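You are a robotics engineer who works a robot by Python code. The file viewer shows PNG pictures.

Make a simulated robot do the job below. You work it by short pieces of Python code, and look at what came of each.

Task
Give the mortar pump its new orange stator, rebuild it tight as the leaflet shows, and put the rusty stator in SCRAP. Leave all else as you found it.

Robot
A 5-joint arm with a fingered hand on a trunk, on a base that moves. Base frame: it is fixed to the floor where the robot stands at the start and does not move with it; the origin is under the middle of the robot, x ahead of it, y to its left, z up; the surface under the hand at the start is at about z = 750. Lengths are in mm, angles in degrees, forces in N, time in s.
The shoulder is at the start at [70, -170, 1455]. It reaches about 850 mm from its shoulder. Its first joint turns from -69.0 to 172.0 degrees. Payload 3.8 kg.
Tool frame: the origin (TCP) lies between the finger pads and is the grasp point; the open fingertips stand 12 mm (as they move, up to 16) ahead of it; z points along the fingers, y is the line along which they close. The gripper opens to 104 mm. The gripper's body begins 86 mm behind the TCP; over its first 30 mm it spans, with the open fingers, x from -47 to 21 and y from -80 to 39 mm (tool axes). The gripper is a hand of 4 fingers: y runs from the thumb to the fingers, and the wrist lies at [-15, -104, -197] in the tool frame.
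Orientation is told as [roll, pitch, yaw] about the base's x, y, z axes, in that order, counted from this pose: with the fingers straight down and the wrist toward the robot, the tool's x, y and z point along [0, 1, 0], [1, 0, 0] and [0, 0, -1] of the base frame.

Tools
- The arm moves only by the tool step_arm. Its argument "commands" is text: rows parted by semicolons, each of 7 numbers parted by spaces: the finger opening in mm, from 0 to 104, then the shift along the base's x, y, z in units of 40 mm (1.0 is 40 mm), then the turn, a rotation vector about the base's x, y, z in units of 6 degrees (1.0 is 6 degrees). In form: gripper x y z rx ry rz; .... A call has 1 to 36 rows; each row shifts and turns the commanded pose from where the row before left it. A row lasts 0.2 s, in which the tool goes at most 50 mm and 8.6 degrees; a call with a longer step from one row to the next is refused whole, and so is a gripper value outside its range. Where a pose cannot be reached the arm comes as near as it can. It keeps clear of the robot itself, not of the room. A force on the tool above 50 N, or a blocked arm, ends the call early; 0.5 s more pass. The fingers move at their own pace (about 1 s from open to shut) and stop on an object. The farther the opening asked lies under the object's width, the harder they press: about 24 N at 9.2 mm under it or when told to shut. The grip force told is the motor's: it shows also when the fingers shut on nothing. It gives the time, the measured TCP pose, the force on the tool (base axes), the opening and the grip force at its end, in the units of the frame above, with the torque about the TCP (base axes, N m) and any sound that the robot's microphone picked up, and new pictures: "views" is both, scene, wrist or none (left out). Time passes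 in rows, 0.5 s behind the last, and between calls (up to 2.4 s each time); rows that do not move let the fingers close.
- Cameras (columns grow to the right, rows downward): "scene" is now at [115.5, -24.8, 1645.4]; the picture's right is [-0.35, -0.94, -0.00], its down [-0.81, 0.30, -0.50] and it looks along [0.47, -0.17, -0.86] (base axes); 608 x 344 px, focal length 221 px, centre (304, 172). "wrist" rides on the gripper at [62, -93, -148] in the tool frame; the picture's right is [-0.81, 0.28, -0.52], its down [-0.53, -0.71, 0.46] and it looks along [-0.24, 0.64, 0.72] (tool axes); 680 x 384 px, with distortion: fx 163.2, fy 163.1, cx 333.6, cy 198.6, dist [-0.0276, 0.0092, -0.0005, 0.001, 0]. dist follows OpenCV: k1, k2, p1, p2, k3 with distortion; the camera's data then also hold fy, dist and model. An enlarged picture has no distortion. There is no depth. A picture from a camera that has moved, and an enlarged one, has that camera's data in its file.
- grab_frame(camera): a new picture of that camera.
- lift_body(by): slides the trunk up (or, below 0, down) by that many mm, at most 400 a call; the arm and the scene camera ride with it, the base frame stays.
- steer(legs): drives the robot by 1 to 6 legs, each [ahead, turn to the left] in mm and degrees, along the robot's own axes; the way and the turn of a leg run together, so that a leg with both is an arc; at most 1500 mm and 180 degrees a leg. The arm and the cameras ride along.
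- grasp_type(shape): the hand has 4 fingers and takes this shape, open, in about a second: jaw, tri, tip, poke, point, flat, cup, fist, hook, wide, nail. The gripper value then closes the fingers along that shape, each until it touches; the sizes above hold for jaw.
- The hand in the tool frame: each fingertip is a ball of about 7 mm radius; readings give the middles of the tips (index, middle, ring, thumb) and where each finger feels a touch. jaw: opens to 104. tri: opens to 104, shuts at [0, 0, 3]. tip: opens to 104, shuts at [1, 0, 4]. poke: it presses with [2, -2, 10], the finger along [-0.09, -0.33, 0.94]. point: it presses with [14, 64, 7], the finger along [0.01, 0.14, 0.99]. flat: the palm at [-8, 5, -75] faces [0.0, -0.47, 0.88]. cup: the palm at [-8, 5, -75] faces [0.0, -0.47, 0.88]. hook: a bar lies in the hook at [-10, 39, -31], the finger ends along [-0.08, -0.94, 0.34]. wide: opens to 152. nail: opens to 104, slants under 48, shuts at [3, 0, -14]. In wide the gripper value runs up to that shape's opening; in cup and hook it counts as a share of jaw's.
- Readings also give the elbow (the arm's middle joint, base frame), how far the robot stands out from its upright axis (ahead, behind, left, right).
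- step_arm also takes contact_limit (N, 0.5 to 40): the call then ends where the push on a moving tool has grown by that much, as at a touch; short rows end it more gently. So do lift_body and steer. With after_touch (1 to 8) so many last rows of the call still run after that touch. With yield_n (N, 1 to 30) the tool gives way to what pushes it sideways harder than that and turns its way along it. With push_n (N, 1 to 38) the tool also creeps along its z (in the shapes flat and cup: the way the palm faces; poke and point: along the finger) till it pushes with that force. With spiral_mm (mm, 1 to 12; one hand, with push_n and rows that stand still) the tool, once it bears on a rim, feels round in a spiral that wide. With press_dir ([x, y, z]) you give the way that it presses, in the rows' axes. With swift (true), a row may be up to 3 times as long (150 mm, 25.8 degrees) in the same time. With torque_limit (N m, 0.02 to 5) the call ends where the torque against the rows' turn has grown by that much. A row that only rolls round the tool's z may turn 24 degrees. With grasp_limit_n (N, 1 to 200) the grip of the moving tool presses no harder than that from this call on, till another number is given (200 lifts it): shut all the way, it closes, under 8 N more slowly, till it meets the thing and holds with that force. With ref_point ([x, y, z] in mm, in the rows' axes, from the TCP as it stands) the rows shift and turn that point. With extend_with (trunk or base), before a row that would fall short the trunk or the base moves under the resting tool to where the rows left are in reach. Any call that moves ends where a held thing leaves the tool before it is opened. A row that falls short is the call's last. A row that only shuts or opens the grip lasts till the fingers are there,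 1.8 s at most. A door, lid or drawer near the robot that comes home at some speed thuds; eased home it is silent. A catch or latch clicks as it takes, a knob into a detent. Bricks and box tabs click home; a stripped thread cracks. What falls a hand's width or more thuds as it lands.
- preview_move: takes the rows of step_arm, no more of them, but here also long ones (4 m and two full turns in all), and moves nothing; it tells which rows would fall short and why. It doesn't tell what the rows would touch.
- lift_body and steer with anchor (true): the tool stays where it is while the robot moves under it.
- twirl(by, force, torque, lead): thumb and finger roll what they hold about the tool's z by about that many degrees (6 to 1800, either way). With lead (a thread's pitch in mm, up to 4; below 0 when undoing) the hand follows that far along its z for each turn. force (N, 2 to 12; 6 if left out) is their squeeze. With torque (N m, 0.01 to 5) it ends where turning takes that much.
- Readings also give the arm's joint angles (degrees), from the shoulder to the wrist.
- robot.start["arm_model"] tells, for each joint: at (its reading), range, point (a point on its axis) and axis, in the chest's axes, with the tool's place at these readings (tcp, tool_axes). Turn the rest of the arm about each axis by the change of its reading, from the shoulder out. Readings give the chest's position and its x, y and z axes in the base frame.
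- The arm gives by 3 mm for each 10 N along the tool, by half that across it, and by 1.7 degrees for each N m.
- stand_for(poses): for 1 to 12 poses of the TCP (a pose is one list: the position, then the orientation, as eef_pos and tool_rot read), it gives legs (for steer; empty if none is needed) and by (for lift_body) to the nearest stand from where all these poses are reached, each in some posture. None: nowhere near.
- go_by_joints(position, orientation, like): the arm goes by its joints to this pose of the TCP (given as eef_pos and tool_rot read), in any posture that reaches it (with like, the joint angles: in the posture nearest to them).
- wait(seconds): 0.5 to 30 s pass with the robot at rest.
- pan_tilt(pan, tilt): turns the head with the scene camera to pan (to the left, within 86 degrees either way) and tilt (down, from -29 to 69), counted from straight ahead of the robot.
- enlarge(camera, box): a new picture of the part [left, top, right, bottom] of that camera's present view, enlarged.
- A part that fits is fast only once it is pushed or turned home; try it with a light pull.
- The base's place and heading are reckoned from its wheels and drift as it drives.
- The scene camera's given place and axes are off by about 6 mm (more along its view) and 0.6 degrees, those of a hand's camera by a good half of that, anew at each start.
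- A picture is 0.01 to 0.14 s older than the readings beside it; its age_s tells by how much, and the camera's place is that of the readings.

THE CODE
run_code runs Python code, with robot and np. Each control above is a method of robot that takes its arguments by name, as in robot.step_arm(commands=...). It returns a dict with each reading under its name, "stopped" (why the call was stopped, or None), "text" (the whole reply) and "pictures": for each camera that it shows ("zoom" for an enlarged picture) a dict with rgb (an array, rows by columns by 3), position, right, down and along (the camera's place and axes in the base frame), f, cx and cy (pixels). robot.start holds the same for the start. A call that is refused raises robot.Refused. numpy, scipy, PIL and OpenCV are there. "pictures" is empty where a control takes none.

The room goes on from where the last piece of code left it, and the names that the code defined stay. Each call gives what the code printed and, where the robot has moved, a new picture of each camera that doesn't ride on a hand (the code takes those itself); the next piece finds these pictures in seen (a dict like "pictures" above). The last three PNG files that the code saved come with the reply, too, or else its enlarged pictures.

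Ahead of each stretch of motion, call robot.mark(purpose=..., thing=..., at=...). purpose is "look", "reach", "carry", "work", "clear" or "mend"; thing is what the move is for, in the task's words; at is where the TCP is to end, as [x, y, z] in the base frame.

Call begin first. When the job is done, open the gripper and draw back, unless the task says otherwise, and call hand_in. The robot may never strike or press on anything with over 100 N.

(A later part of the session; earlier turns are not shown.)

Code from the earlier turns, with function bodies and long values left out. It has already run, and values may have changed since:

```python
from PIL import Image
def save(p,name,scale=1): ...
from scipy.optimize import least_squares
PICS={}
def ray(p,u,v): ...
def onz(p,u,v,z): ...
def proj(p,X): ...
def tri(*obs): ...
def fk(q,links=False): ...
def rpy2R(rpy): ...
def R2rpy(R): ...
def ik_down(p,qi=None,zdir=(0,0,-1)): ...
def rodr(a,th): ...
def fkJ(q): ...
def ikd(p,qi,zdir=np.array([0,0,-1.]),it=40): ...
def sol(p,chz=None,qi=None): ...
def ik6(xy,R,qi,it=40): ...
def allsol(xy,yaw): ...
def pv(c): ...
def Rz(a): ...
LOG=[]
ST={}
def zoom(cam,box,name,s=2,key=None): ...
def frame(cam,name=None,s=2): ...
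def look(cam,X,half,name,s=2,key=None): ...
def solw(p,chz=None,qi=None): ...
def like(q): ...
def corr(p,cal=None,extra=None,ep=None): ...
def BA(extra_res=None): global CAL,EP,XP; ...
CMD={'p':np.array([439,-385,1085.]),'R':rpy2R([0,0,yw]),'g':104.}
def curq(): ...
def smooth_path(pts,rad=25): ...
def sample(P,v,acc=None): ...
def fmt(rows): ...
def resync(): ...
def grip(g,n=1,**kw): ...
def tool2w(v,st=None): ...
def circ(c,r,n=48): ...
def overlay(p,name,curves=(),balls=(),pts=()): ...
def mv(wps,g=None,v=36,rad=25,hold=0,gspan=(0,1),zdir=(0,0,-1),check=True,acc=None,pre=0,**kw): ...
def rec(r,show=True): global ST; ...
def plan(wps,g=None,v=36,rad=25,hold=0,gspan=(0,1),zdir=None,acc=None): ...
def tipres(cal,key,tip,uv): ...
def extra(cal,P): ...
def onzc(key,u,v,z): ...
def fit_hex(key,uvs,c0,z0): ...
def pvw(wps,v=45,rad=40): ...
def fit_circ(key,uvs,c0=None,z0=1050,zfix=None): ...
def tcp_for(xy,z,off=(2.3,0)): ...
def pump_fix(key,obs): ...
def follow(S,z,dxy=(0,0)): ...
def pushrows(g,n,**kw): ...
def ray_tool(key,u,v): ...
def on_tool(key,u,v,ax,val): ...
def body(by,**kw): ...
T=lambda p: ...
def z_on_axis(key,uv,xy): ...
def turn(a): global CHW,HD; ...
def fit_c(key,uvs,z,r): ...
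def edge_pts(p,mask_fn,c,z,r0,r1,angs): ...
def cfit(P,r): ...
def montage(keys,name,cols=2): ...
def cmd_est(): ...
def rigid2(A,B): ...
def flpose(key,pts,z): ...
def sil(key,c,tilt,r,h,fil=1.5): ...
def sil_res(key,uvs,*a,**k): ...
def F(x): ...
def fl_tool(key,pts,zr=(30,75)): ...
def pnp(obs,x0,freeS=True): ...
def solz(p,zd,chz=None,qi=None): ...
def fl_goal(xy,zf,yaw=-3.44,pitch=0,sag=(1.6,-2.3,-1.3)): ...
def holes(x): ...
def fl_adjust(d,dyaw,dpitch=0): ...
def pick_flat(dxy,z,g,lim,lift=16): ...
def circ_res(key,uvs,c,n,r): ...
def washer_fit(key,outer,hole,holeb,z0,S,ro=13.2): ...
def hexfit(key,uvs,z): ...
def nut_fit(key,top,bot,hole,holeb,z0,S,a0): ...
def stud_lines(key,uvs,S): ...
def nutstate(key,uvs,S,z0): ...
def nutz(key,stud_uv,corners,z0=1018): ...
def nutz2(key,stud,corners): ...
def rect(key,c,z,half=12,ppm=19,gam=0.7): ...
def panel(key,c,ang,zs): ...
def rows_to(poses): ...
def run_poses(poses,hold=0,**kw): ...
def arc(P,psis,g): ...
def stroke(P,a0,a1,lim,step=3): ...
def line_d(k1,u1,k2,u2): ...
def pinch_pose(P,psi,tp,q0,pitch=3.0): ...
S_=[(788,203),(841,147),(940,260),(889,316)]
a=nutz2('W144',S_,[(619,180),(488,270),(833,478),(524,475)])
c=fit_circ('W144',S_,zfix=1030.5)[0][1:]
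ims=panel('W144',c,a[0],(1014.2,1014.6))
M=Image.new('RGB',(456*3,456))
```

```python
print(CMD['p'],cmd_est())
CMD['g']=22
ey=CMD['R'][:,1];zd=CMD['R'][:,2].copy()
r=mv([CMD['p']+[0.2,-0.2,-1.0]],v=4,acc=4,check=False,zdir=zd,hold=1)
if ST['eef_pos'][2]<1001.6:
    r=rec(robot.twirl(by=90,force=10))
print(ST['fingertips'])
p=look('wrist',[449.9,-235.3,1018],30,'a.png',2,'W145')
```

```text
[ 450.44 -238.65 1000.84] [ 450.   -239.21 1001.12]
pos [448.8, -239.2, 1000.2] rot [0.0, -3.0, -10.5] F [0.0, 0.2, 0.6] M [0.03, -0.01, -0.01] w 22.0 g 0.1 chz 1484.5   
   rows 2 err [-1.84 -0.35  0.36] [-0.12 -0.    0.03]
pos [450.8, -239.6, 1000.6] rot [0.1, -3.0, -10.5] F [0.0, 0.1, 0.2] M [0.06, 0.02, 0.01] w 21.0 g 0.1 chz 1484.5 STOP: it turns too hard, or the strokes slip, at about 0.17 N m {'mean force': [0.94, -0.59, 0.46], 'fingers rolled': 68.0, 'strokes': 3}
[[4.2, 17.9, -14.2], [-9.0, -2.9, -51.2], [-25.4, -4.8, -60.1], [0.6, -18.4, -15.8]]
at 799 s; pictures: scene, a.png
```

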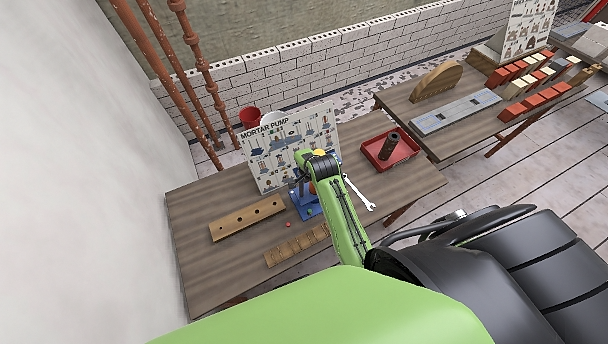

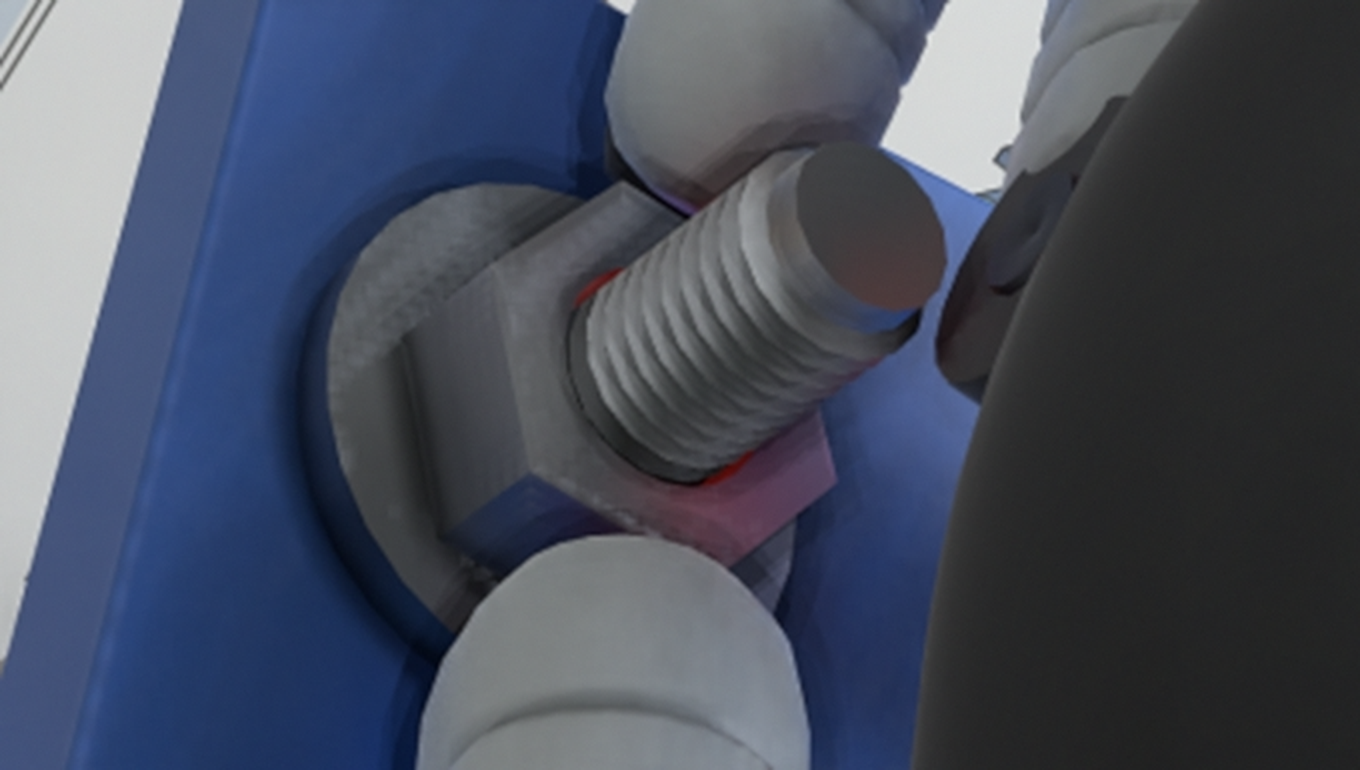

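```python
S_=[(796,198),(849,142),(947,255),(897,310)]
a=nutz2('W145',S_,[(624,179),(494,265),(838,480),(530,471)])
for l in LOG:
    if 8<l['time_s']<46: print(l['time_s'],l['shape'],l['eef_pos'],l['wrist_force'],l['width'],l['grip_force'],l['fingertips'][0],l['fingertips'][3],l.get('heard'),(l['stopped'] or '')[:30])
for k in ('W7','W8'): PICS[k]['s']=2
montage(['W4','W5','W6','W8','W9','W10'],'b.png')
```

```text
W145 stud r 3.98 [ 451.18 -236.06] angle 19.0 r 9.92 top z 1014.41 res 0.12
8.6 tip [441.3, -364.0, 1057.5] [0.5, -0.3, -0.6] 30.3 0.1 [-0.5, 24.3, 4.2] [0.1, -25.5, 3.3] None 
10.1 tip [440.7, -363.5, 1031.7] [-0.3, -0.1, 0.3] 32.4 0.0 [-0.5, 24.3, 4.2] [0.1, -25.5, 3.3] None 
12.2 tip [441.7, -364.8, 1032.0] [3.0, -0.1, 0.0] 9.8 13.9 [1.1, 13.3, 4.1] [0.4, -12.1, 2.8] None 
13.3 tip [441.5, -364.7, 1038.2] [1.7, -1.9, -1.2] 9.7 14.2 [0.8, 12.4, 4.5] [0.4, -12.1, 2.8] pop 
15.0 tip [441.0, -363.8, 1056.5] [0.6, -0.4, 0.2] 9.7 13.7 [0.8, 12.4, 4.5] [1.2, -12.2, 2.7] None 
17.7 tip [304.3, -389.4, 774.9] [-0.1, -0.2, -0.4] 9.7 13.3 [0.8, 12.4, 4.5] [-0.2, -13.3, 2.2] None 
19.9 tip [304.3, -389.2, 762.9] [0.7, 0.3, 0.4] 9.9 13.5 [0.8, 12.4, 4.5] [-0.2, -13.3, 2.2] None stopped in row 8: the force on
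21.3 tip [304.2, -389.3, 762.7] [0.7, 0.4, 0.5] 34.7 0.0 [-0.4, 24.0, 4.5] [-0.9, -24.4, 2.9] None 
25.2 tip [450.5, -235.0, 1055.2] [0.6, 0.0, 0.5] 34.6 0.0 [-0.4, 24.0, 4.5] [-0.9, -24.4, 2.9] None 
26.6 tip [448.2, -234.6, 1031.7] [0.2, -0.2, -0.1] 34.6 0.0 [-0.4, 24.0, 4.5] [-0.9, -24.4, 2.9] None 
29.4 tip [448.1, -235.0, 1031.6] [-1.0, -1.8, -0.1] 14.4 14.4 [0.8, 13.2, 2.9] [0.0, -13.5, 2.9] None 
31.1 tip [450.1, -235.6, 1058.1] [0.4, 0.4, 0.1] 13.6 13.8 [0.8, 13.2, 2.9] [0.6, -12.0, 3.7] pop 
33.9 tip [385.9, -136.1, 775.1] [0.0, -0.7, 0.1] 14.4 14.4 [0.8, 13.2, 2.9] [0.8, -12.0, 2.0] None 
36.1 tip [386.9, -135.3, 761.2] [0.4, -0.3, 0.4] 13.5 13.9 [0.8, 13.2, 2.9] [0.5, -12.0, 2.5] None stopped in row 9: the force on
38.6 tip [385.7, -135.3, 762.1] [-1.2, 0.8, 2.7] 29.8 0.1 [0.0, 22.4, 3.8] [-1.0, -26.0, 3.1] None 
41.3 tip [450.6, -235.7, 1059.7] [0.1, -0.7, -0.4] 30.3 0.0 [-0.3, 24.1, 5.0] [0.3, -24.5, 3.4] None 
42.2 nail [450.5, -235.6, 1060.0] [1.0, -0.3, -0.9] 99.6 0.1 [-0.5, 56.9, 2.6] [-0.2, -59.0, 1.7] None 
44.5 nail [450.5, -235.6, 1059.9] [-0.1, -0.2, -0.3] 30.2 0.0 [2.3, 22.5, -14.2] [2.0, -22.7, -15.5] None 
45.8 nail [449.2, -237.5, 1011.9] [0.1, -0.3, -0.7] 30.2 0.1 [2.3, 22.5, -14.2] [2.0, -22.7, -15.5] None
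at 799 s; pictures: b.png
```

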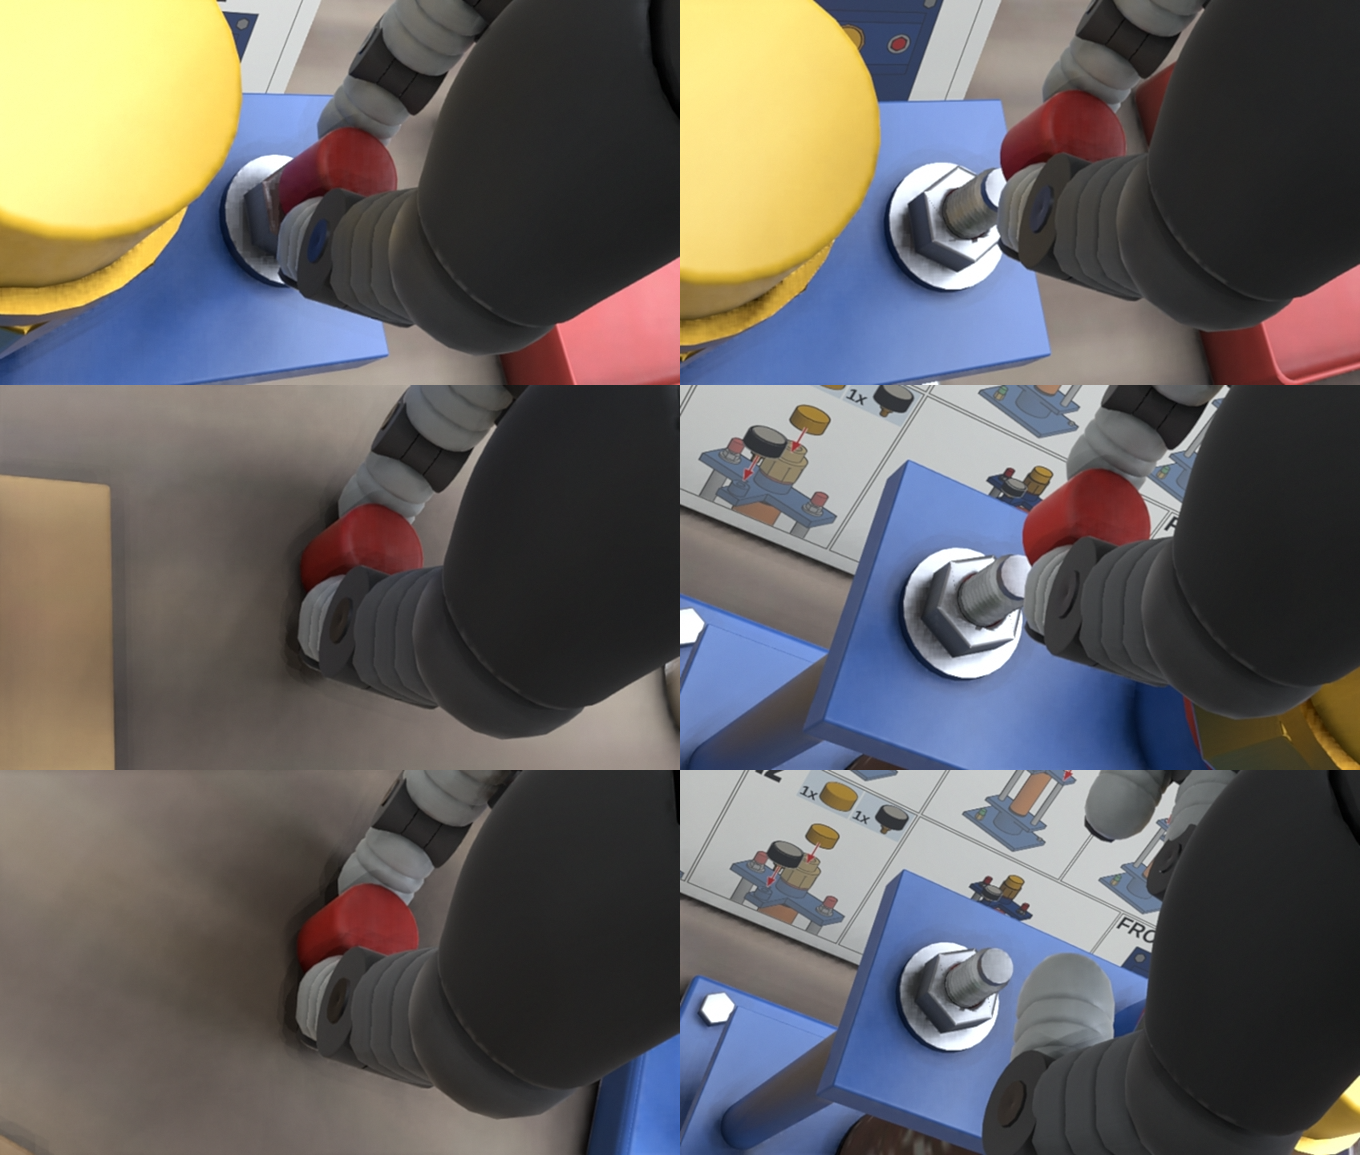

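```python
robot.mark(purpose='clear',thing='left nut',at=[450,-236,1060])
CMD['g']=24
r=mv([CMD['p']+[0,0.5,25],[448,-232,1062]],g=28,v=20,acc=8,rad=10,check=False)
r=rec(robot.grasp_type(shape='tip'));CMD['g']=104
print('cap L',fit_c('W129',[(165,90),(190,175),(255,236),(320,248),(375,232)],750.3,8.0))
robot.mark(purpose='reach',thing='left red cap',at=[386.9,-135.3,762])
W=[[410,-212,1062],[357,-188,1010],[370,-160,850],[386,-136,805],[386.5,-135.3,784]]
r=mv(W,g=32,gspan=(0.1,0.7),v=30,rad=25)
print(ST['fingertips'])
p=look('wrist',[386.5,-135.3,762],40,'a.png',2,'W146')
p=look('scene',[446,-300,1020],130,'b.png',2,'S146')
```

```text
pos [447.9, -232.3, 1061.4] rot [0.1, -0.2, -9.3] F [0.7, -0.4, -0.3] M [0.03, 0.0, -0.01] w 27.0 g 0.1 chz 1484.5   
   rows 5 err [-0.1 -0.3 -0.6] [ 0.1  -0.2  -0.15]
pos [448.0, -232.5, 1061.6] rot [0.1, -0.2, -9.3] F [0.4, -0.5, -0.5] M [0.0, 0.01, -0.04] w 96.9 g 0.1 chz 1484.5   
cap L (array([ 386.85, -135.32]), 0.17)
pos [385.7, -135.5, 784.4] rot [0.2, 0.0, 0.1] F [-0.9, 0.4, -0.4] M [-0.01, 0.03, 0.01] w 31.1 g 0.1 chz 1484.5   
   rows 14 err [-0.8 -0.2  0.4] [ 0.2  -0.   -0.26]
[[-0.2, 23.5, 3.5], [-8.8, -3.6, -46.8], [-25.1, -7.4, -55.5], [0.1, -24.1, 2.7]]
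at 805 s; pictures: scene, a.png, b.png
```

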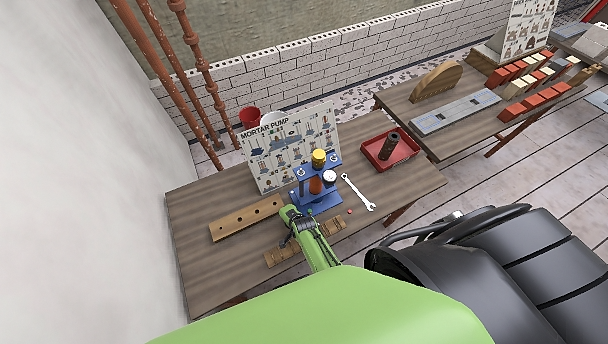

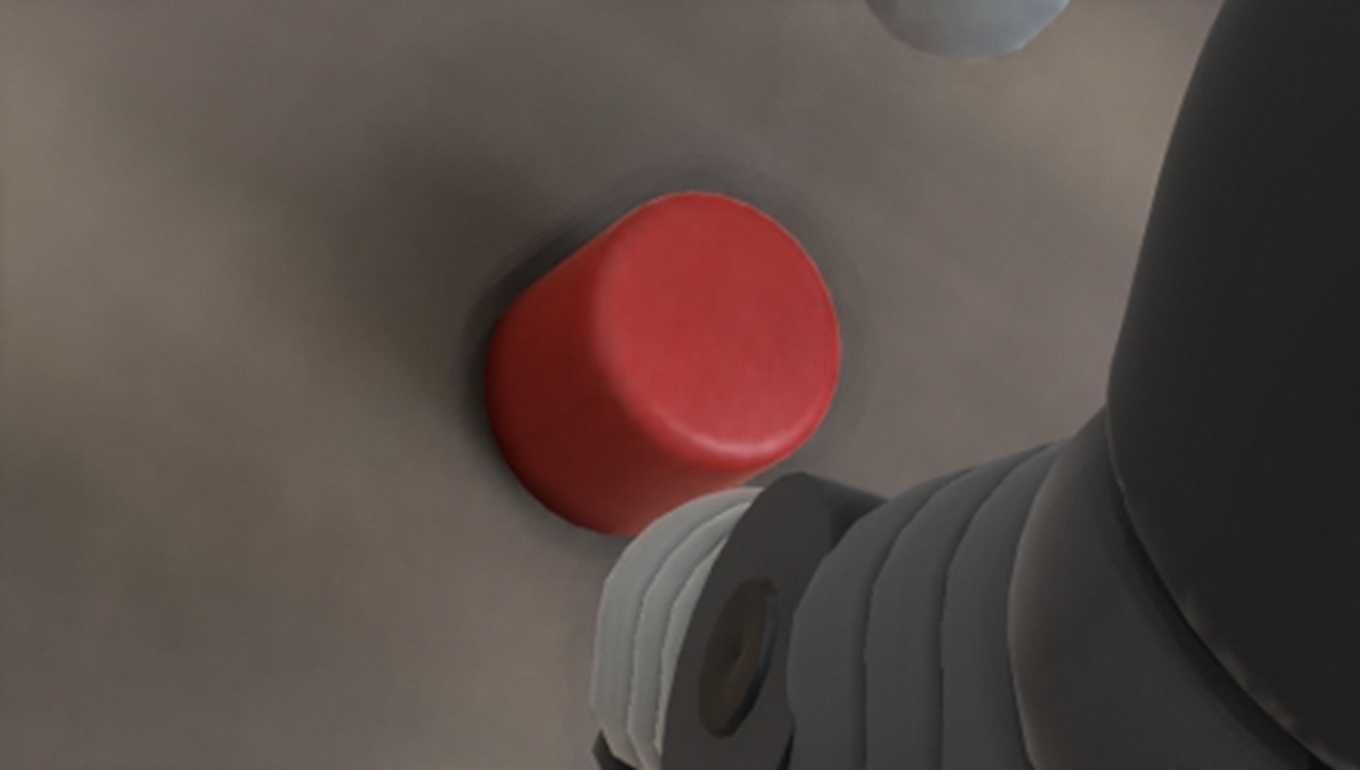

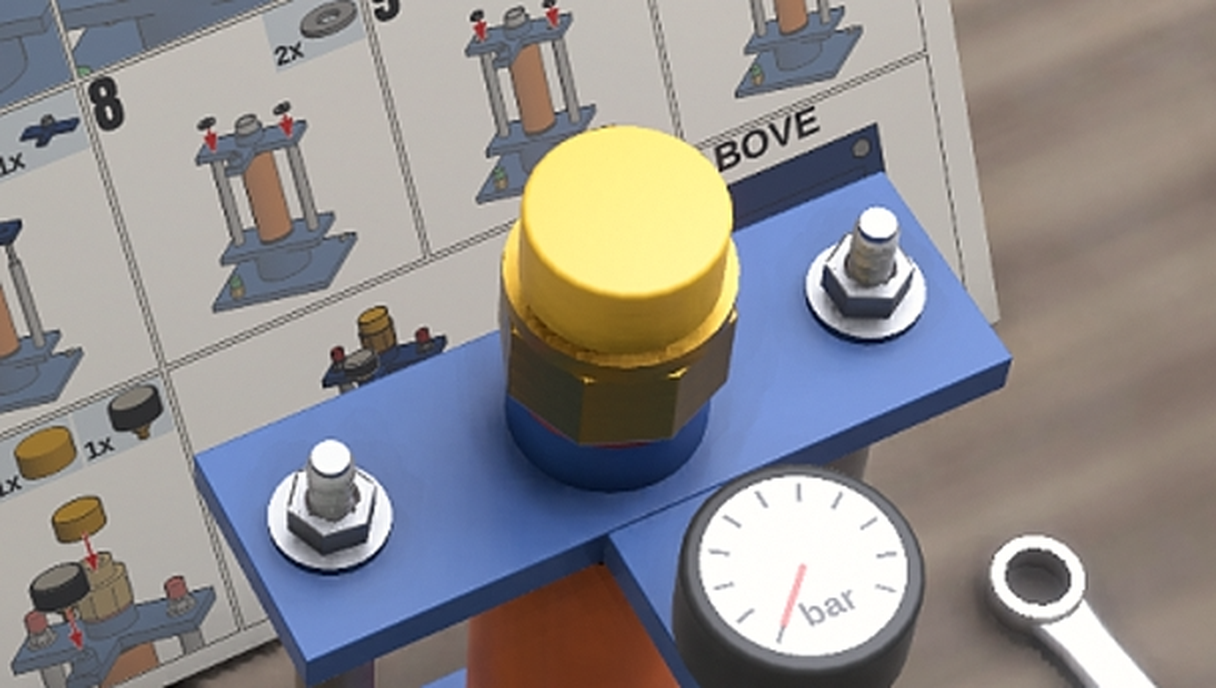

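```python
U=[(486,380),(500,320),(510,465),(560,515),(615,535),(560,262),(630,212),(695,192),(780,225),(840,345),(815,430),(765,468)]
s=least_squares(lambda x:sil_res('W146',U,[x[0],x[1],750.2],[0,0],x[2],x[3],fil=1.5),[386,-135,8,15]);print(s.x,np.abs(s.fun).max())
rr,hr=s.x[2:]
R=rpy2R(ST['tool_rot']);o=R.T@(np.r_[s.x[:2],758]-ST['eef_pos']);print(o)
d=R@[o[0]-0.4,o[1]-0.0,0];print(d)
p0=CMD['p'].copy()
r=mv([[p0[0]+d[0],p0[1]+d[1],774],[p0[0]+d[0],p0[1]+d[1],762.3]],v=7,acc=6,rad=2,contact_limit=3)
r=grip(0,1,grasp_limit_n=14)
p=look('wrist',[386.5,-135.3,760],40,'a.png',2,'W147')
```

```text
[ 387.51 -134.9     8.56   14.88] 1.8707195948458093
[ 0.5   1.81 26.4 ]
[1.81 0.1  0.  ]
pos [388.0, -136.1, 762.0] rot [0.1, 0.0, 0.0] F [0.0, -0.6, 0.3] M [0.02, 0.0, 0.0] w 31.5 g 0.1 chz 1484.5   
   rows 4 err [-0.31 -0.9  -0.3 ] [ 0.1 -0.  -0.2]
pos [387.5, -134.0, 762.7] rot [0.2, 0.0, 0.0] F [0.2, -0.5, 0.0] M [-0.02, -0.01, 0.01] w 12.1 g 14.2 chz 1484.5   {'mean force': [0.26, -0.14, 0.11], 'touch': [[0.7, 8.1, 3.8], None, None, [0.2, -8.1, 1.6]]}
   tips [[1.3, 12.1, 3.8], [-8.2, -2.6, -50.4], [-24.8, -6.9, -59.9], [-0.6, -12.7, 1.9]]
at 808 s; pictures: scene, a.png
```

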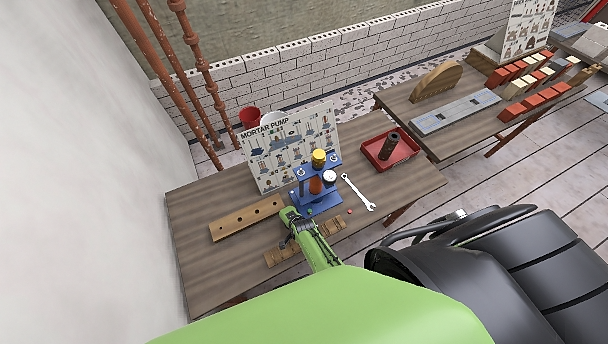

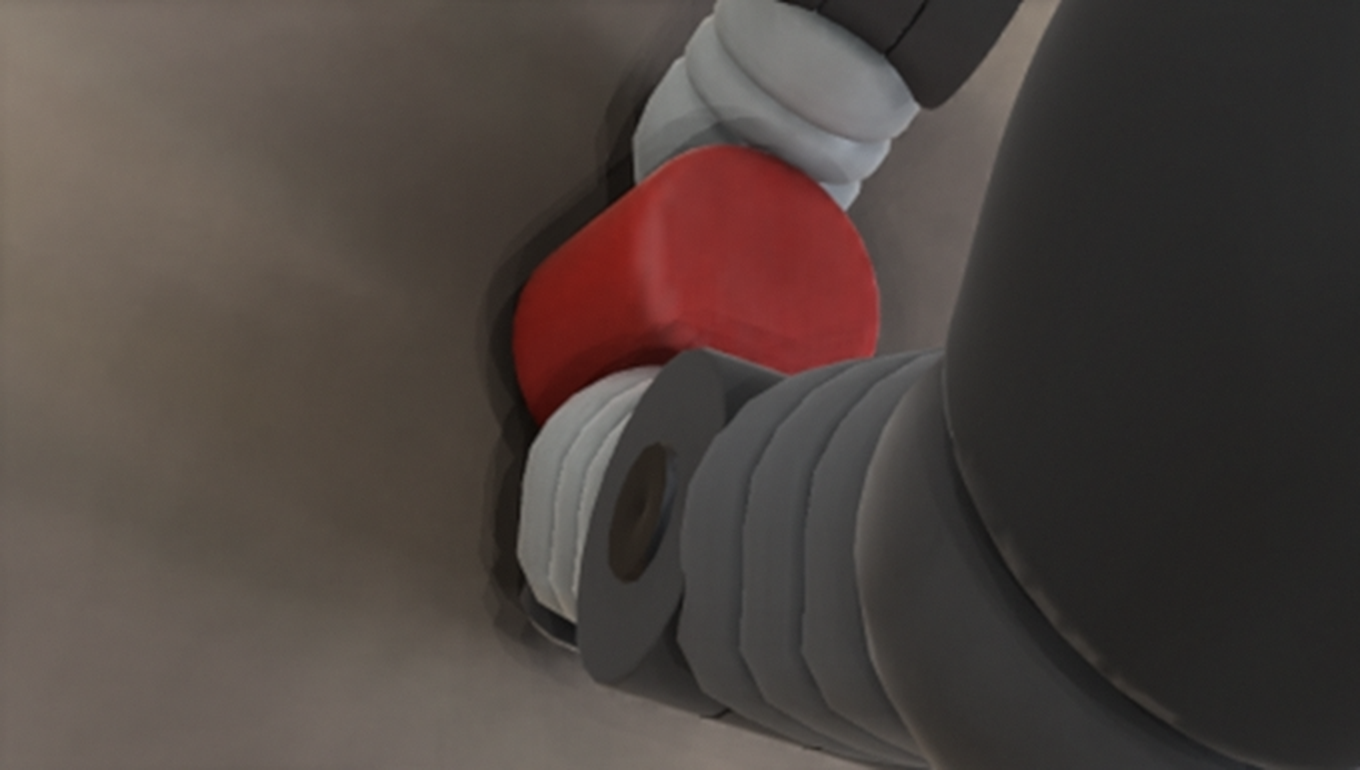

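```python
robot.mark(purpose='carry',thing='left red cap',at=[450.3,-235.8,1032])
p0=CMD['p'].copy()
t=np.array([450.3,-235.9,1048])
W=[p0+[0,0,35],[370,-160,850],[357,-188,1010],[410,-215,1064],[t[0],t[1],1064],t]
r=mv(W,v=30,rad=20,acc=8)
p=look('wrist',[449.9,-235.3,1032],34,'a.png',2,'W148')
```

```text
pos [449.5, -236.0, 1047.7] rot [0.2, 0.1, -10.0] F [-0.1, -0.1, 0.0] M [0.03, 0.03, -0.02] w 10.9 g 13.9 chz 1484.5   {'touch': [[0.6, 7.9, 3.1], None, None, [-0.2, -8.0, 1.5]]}
   rows 16 err [-0.8 -0.1 -0.3] [ 0.2   0.1  -0.13]
at 812 s; pictures: scene, a.png
```

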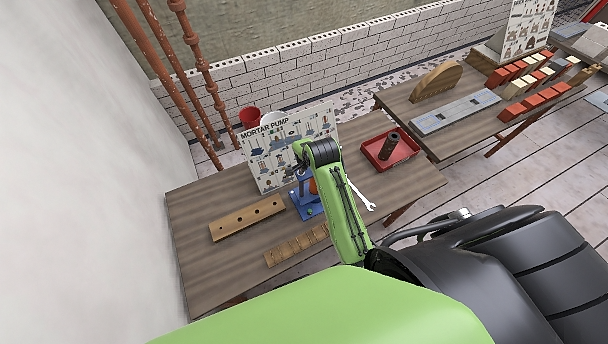

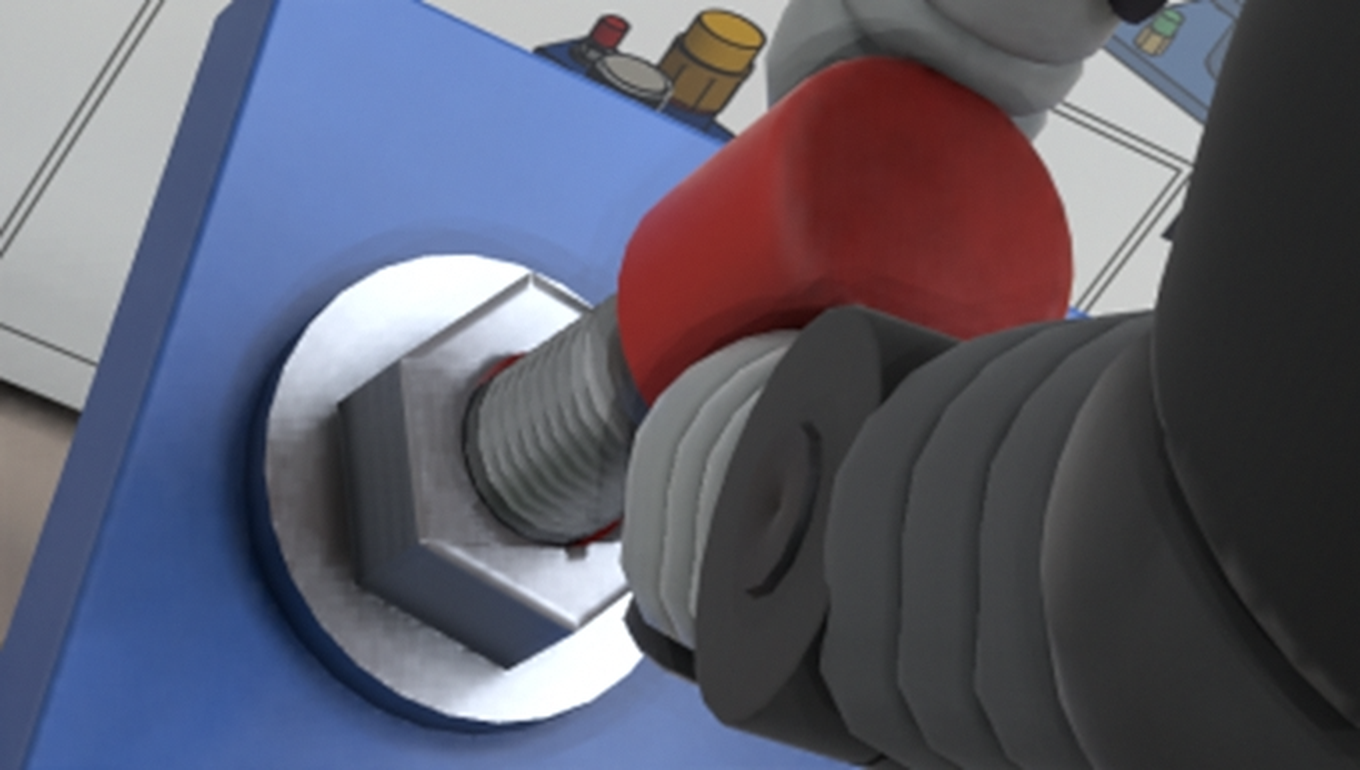

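```python
c,r_,a=hexfit('W148',[(531,270),(400,360),(417,541),(577,628)],1014.35);print(c,r_,a)
U=[(618,290),(640,222),(625,350),(648,400),(730,142),(820,72),(880,57),(970,92),(1050,180),(1073,270)]
zb=ST['eef_pos'][2]-12.3
s=least_squares(lambda x:np.r_[sil_res('W148',U,x[:3],x[3:5],rr,hr),(x[2]-zb)*3,x[3:5]*0.3],[450,-235,zb,0,0]);print(s.x,np.abs(s.fun).max(),'offset',s.x[:2]-c)
```

```text
[ 450.44 -235.75] 9.779877000037938 19.506988422115725
[ 449.75 -236.66 1036.23    2.61    7.53] 2.4774180032279673 offset [-0.69 -0.91]
at 812 s; pictures: none, as the robot has not moved
```

```python
p0=CMD['p'].copy();zd=np.array([0.08,0,-1.])
t=p0+[0.6-1.0,0.9,-2.5]
r=mv([t],v=3,acc=3,zdir=zd)
robot.mark(purpose='work',thing='left red cap',at=[t[0],t[1],1032])
r=mv([[t[0],t[1],1027.0]],v=3,acc=3,zdir=zd,contact_limit=18)
print(ST['fingertips'])
p=look('wrist',[449.9,-235.3,1024],34,'a.png',2,'W149')
```

```text
pos [448.8, -234.8, 1046.7] rot [0.8, -4.4, -11.0] F [0.0, -1.1, 0.6] M [0.0, -0.01, -0.02] w 11.1 g 14.3 chz 1484.5   {'touch': [[1.1, 6.6, 3.4], None, None, [-0.3, -8.7, 1.5]]}
   rows 1 err [-1.1  0.2  1.2] [-0.07  0.09 -0.06]
pos [450.0, -235.9, 1030.9] rot [0.8, -4.8, -11.0] F [1.5, -0.3, 5.5] M [0.01, -0.03, 0.02] w 11.2 g 13.5 chz 1484.6   {'touch': [[0.4, 7.2, 2.6], None, None, [0.0, -8.4, 3.1]]}
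   rows 7 err [ 0.1 -0.9  3.9] [-0.07 -0.31 -0.05]
[[0.7, 11.0, 4.0], [-8.9, -2.2, -59.2], [-25.1, -3.5, -65.5], [-0.2, -13.7, 3.4]]
at 814 s; pictures: scene, a.png
```

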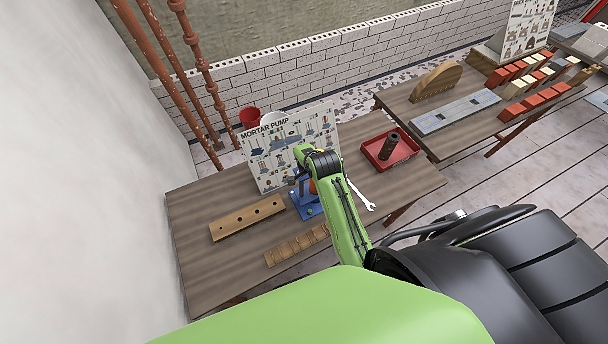

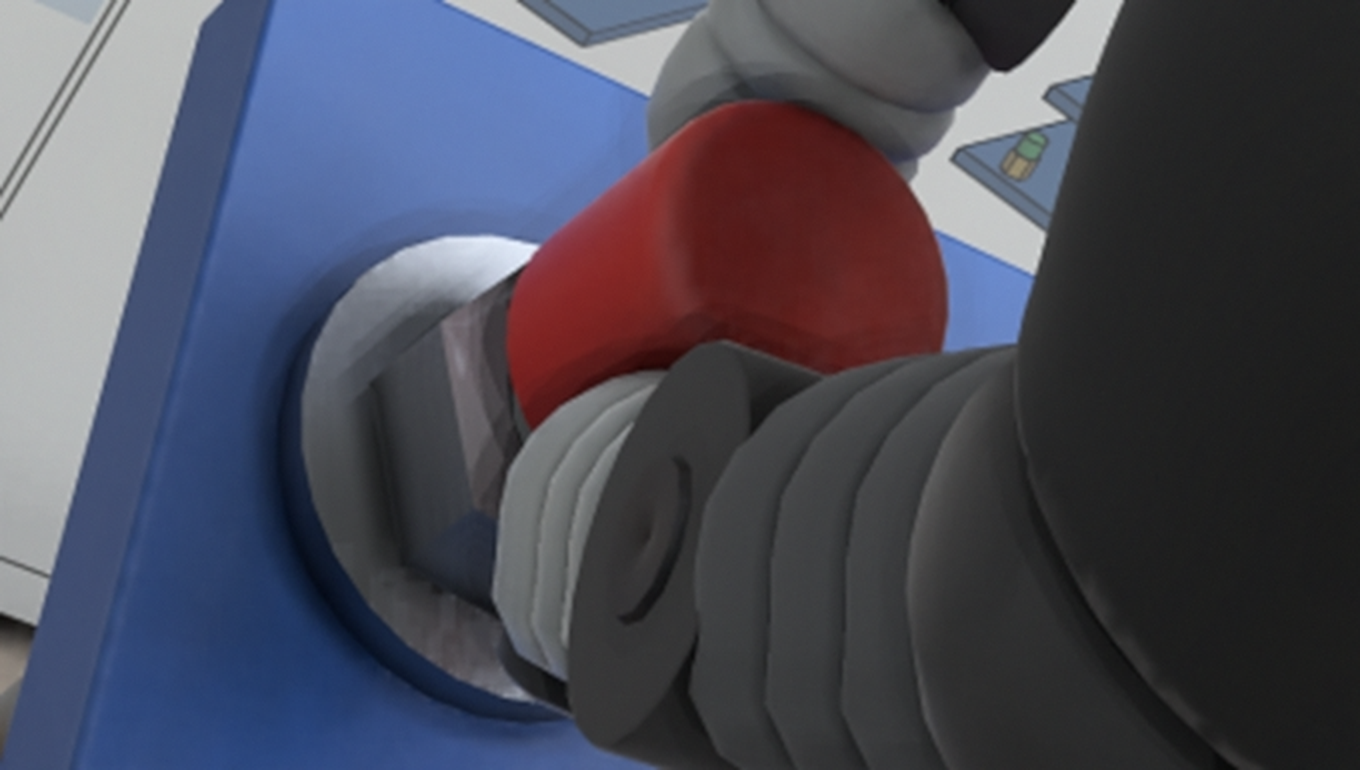

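```python
U=[(507,325),(525,265),(513,385),(528,428),(600,200),(700,118),(765,100),(850,128),(925,215),(948,305)]
st=np.array([450.4,-235.7])
s=least_squares(lambda x:np.r_[sil_res('W149',U,[st[0]+x[3],st[1]+x[4],x[0]],x[1:3],rr,hr),x[1:3]*0.3,x[3:5]*3],[1020,0,0,0,0]);print(s.x,'top',s.x[0]+hr,np.abs(s.fun).max())
r=pushrows(0,6,push_n=14)
p=look('wrist',[449.9,-235.3,1024],34,'a.png',2,'W150')
```

```text
[1021.41    0.49   -0.02   -0.72    1.25] top 1036.2871794811706 3.742792354438598
pos [450.6, -236.8, 1027.2] rot [0.9, -5.1, -11.2] F [-0.8, -0.8, 13.6] M [0.01, 0.03, -0.01] w 12.0 g 14.5 chz 1483.2   {'mean force': [-0.96, -0.6, 10.68], 'touch': [[0.9, 6.7, 2.9], None, None, [-1.5, -8.9, 2.5]], 'heard': 'snap'}
   tips [[0.7, 11.0, 4.0], [-8.9, -2.2, -59.2], [-25.1, -3.5, -65.5], [-0.2, -13.7, 3.4]]
at 816 s; pictures: scene, a.png
```

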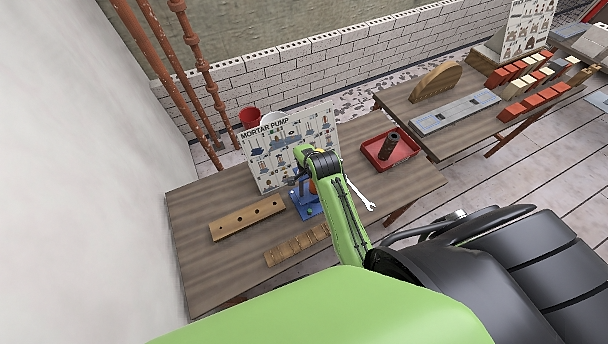

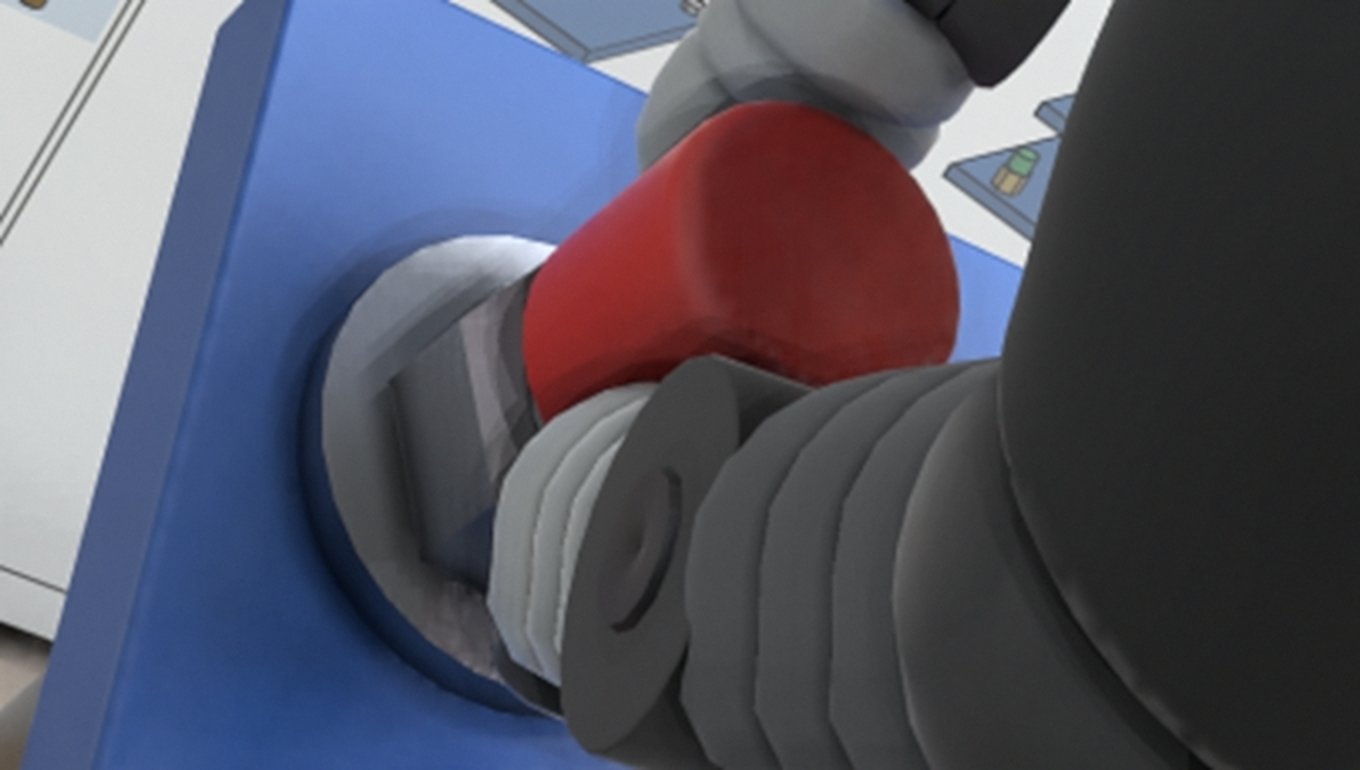

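```python
c=cmd_est();print(c,CMD['p']);CMD['p'][2]=c[2]
r=mv([CMD['p']+[0,0,7.0]],v=2.5,acc=2.5,zdir=zd,hold=2,check=False)
```

```text
[ 450.22 -235.42 1020.31] [ 449.9 -235.  1027. ]
pos [450.2, -236.2, 1029.0] rot [0.9, -4.5, -11.0] F [0.4, -0.1, 2.4] M [-0.01, 0.01, 0.01] w 12.0 g 14.3 chz 1484.8   {'mean force': [0.41, -0.63, 3.1], 'touch': [[1.0, 6.6, 2.6], None, None, [-0.5, -8.3, 2.9]]}
   rows 5 err [ 0.3  -1.2   1.69] [ 0.03 -0.01 -0.05]
at 817 s; pictures: scene
```

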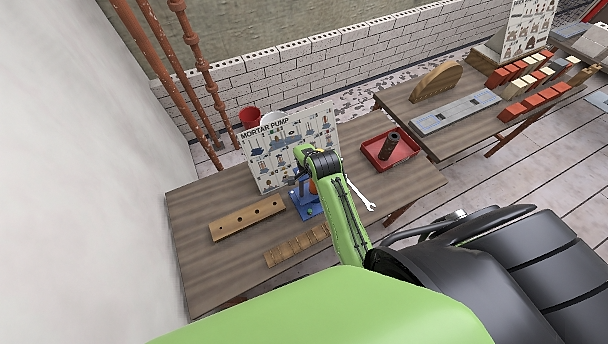

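```python
r=mv([CMD['p']+[0,0,3.3]],v=2,acc=2,zdir=zd,hold=3,check=False)
```

```text
pos [449.8, -236.9, 1029.9] rot [0.9, -4.1, -11.0] F [1.9, -1.5, -1.7] M [-0.01, -0.02, -0.03] w 11.6 g 14.3 chz 1484.7   {'mean force': [2.24, -0.68, -2.35], 'touch': [[0.8, 7.6, 3.3], None, None, [0.0, -8.0, 2.6]]}
   rows 5 err [-0.1  -1.9  -0.71] [ 0.03  0.39 -0.05]
at 818 s; pictures: scene
```

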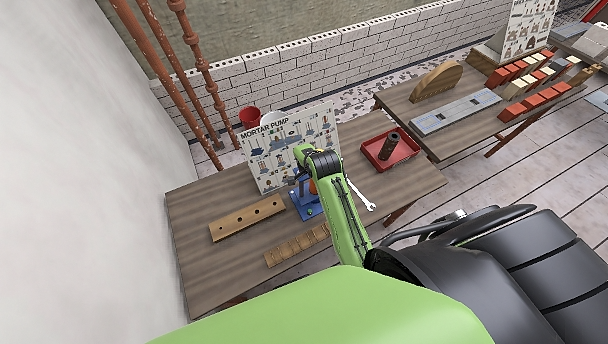

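```python
robot.mark(purpose='clear',thing='left red cap',at=[448,-234,1060])
r=grip(32,1)
robot.mark(purpose='reach',thing='right red cap',at=[304.5,-389.5,762.3])
print(onzc('S112',0,0,765) is None, fit_c('W112',[(0,215),(40,218),(95,200),(125,175)],750.3,8.5))
p0=CMD['p'].copy()
W=[[p0[0],p0[1],1062],[405,-213,1062],[354,-192,1000],[348,-205,850],[310,-295,812],[304.5,-385,803],[304.5,-389.5,784]]
r=mv(W,g=32,v=32,rad=25)
p=look('wrist',[304.5,-389.5,762],40,'a.png',2,'W151')
p=look('scene',[450,-245,1020],60,'b.png',2,'S151')
```

```text
pos [449.1, -235.4, 1030.7] rot [0.9, -4.5, -11.0] F [0.1, 0.3, -0.3] M [0.01, 0.01, -0.01] w 35.0 g 0.2 chz 1483.7   {'mean force': [0.24, 0.01, -0.82]}
   tips [[0.3, 23.3, 3.3], [-7.5, -4.5, -48.5], [-25.4, -6.9, -56.1], [-0.2, -24.8, 2.8]]
False (array([ 304.44, -389.85]), 0.02)
Traceback (most recent call last):
  File "code229", line 7, in <module>
    r=mv(W,g=32,v=32,rad=25)
  File "code25", line 9, in mv
    if 'would fall short: row' in t: raise Exception(t)
                                     ^^^^^^^^^^^^^^^^^^
Exception: would fall short: row 7, 8, 9, 10, 11, 12, 13, 14 (row 7: the arm would meet the robot's body; short by 29.0 mm and 1.0 degrees; another posture of the arm reaches the last pose; with extend_with the robot looks for a place from which the rows are in reach)
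fingertips at the last pose, as now bent (base frame): [[325.0, -402.0, 780.0], [297.0, -395.0, 832.0], [286.0, -408.0, 840.0], [284.0, -378.0, 781.0]]
at 819 s; pictures: scene
```

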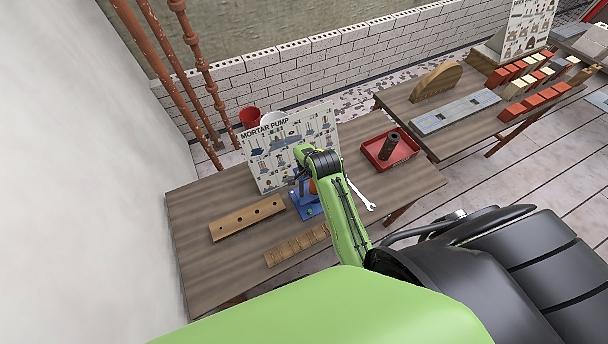

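```python
W=[[p0[0],p0[1],1108],[372,-375,1105],[312,-398,1020],[304.4,-389.8,830],[304.4,-389.8,784]]
rows,poses=plan(W,32,32,22,0,(0,1),(0,0,-1),None);print(len(rows),robot.preview_move(commands=fmt(rows))['text'])
r=mv(W,g=32,v=32,rad=22)
p=look('wrist',[304.5,-389.5,762],40,'a.png',2,'W151')
p=look('scene',[450,-245,1020],60,'b.png',2,'S151')
```

```text
20 every row is in reach
fingertips at the last pose, as now bent (base frame): [[324.0, -402.0, 780.0], [297.0, -395.0, 832.0], [286.0, -408.0, 840.0], [284.0, -378.0, 781.0]]
pos [303.4, -389.3, 784.7] rot [0.1, -0.2, -30.3] F [0.6, 0.4, 0.7] M [0.0, -0.02, -0.01] w 35.4 g 0.0 chz 1483.7   
   rows 20 err [-1.   0.5  0.7] [ 0.1  -0.2  -0.04]
at 824 s; pictures: scene, a.png, b.png
```

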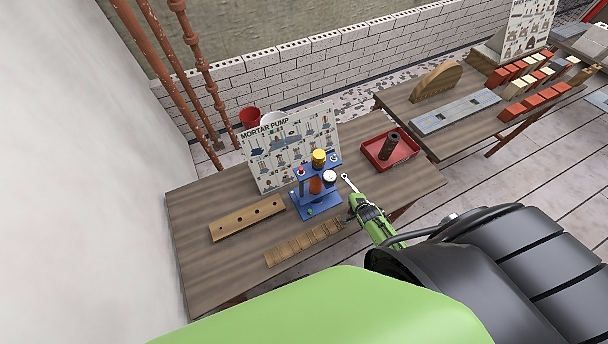

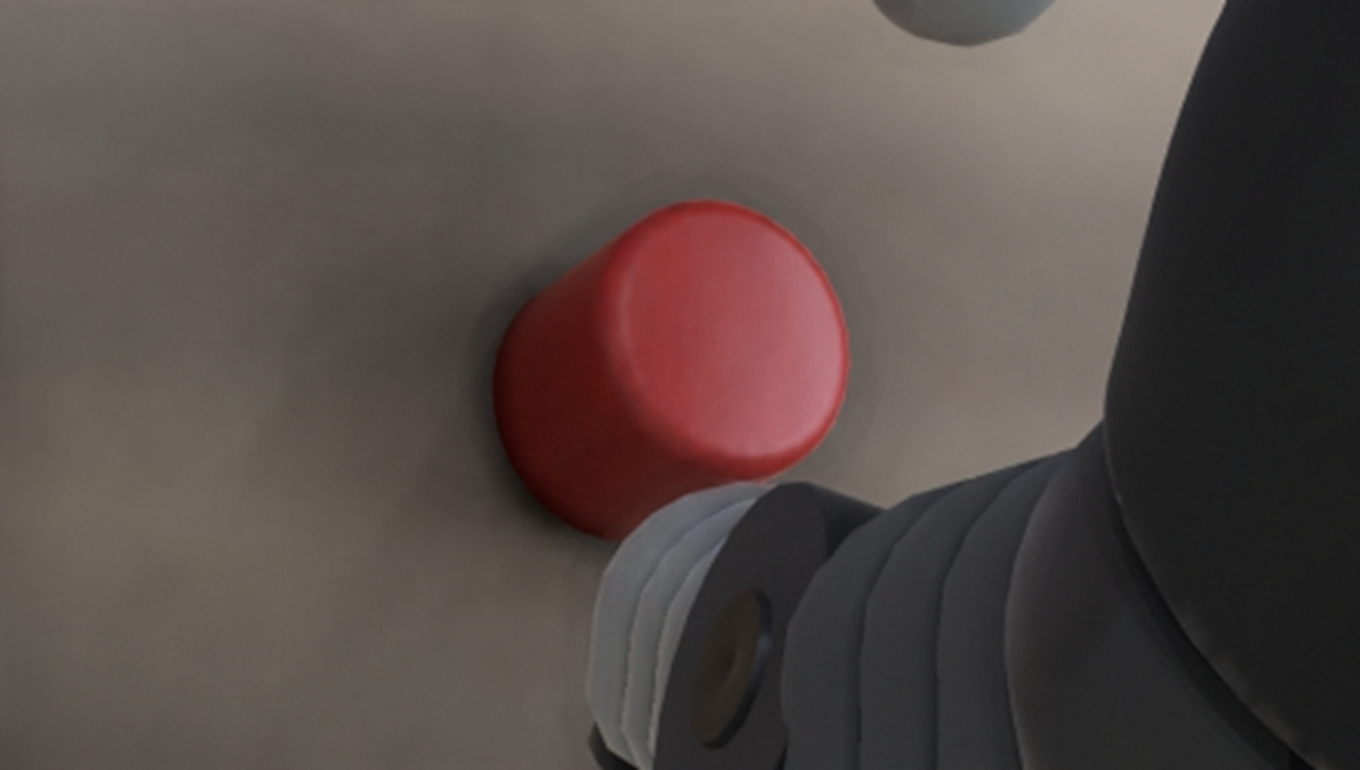

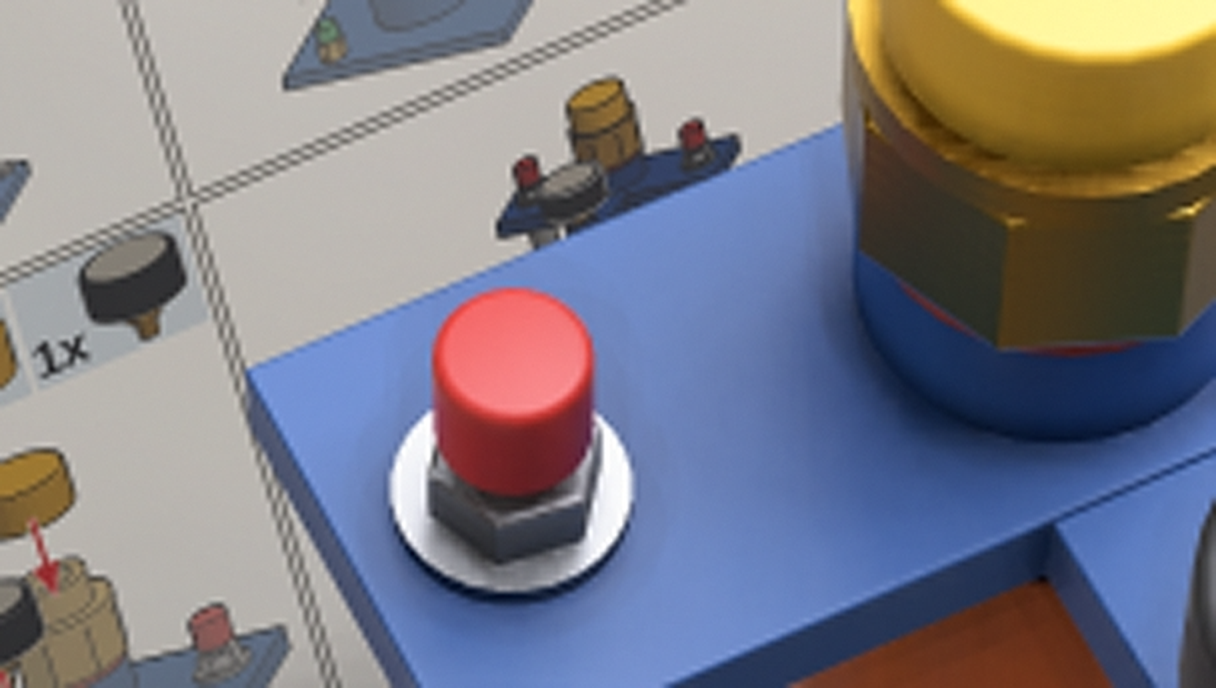

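```python
from scipy.optimize import least_squares
U=[(493,388),(508,325),(518,470),(565,520),(605,538),(570,270),(640,220),(705,200),(790,233),(850,352),(825,437),(775,475)]
r=least_squares(lambda x:sil_res('W151',U,[x[0],x[1],750.2],[0,0],x[2],x[3]),[304.4,-389.8,8.5,14.9])
print(r.x,np.round(r.fun,2))
r2=least_squares(lambda x:sil_res('W151',U,[x[0],x[1],750.2],[0,0],rr,hr),[304.4,-389.8])
print(r2.x,np.round(r2.fun,2))
print(CMD); print({k:ST[k] for k in ST if k not in('text','pictures')})
import inspect
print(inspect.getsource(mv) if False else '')
```

```text
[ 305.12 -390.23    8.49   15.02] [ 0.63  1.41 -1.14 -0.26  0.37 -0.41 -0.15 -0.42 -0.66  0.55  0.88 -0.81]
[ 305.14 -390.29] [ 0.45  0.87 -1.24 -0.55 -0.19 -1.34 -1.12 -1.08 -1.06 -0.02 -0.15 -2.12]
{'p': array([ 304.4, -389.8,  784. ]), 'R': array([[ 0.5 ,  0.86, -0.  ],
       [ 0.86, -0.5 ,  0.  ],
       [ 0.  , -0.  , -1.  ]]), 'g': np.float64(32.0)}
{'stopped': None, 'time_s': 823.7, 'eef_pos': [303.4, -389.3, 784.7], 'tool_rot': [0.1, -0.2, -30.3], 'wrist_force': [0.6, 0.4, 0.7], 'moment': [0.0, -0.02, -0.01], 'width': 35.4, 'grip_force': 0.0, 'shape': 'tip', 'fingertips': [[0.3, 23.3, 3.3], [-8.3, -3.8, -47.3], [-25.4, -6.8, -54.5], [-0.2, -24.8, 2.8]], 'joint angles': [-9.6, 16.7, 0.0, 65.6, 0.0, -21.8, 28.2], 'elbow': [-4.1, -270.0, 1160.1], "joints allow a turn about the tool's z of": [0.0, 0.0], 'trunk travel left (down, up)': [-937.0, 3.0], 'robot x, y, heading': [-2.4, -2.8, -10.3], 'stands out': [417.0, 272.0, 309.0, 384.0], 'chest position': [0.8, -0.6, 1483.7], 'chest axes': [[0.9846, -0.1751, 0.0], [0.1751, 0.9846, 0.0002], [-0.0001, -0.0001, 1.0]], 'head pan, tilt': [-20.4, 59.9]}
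at 824 s; pictures: none, as the robot has not moved
```

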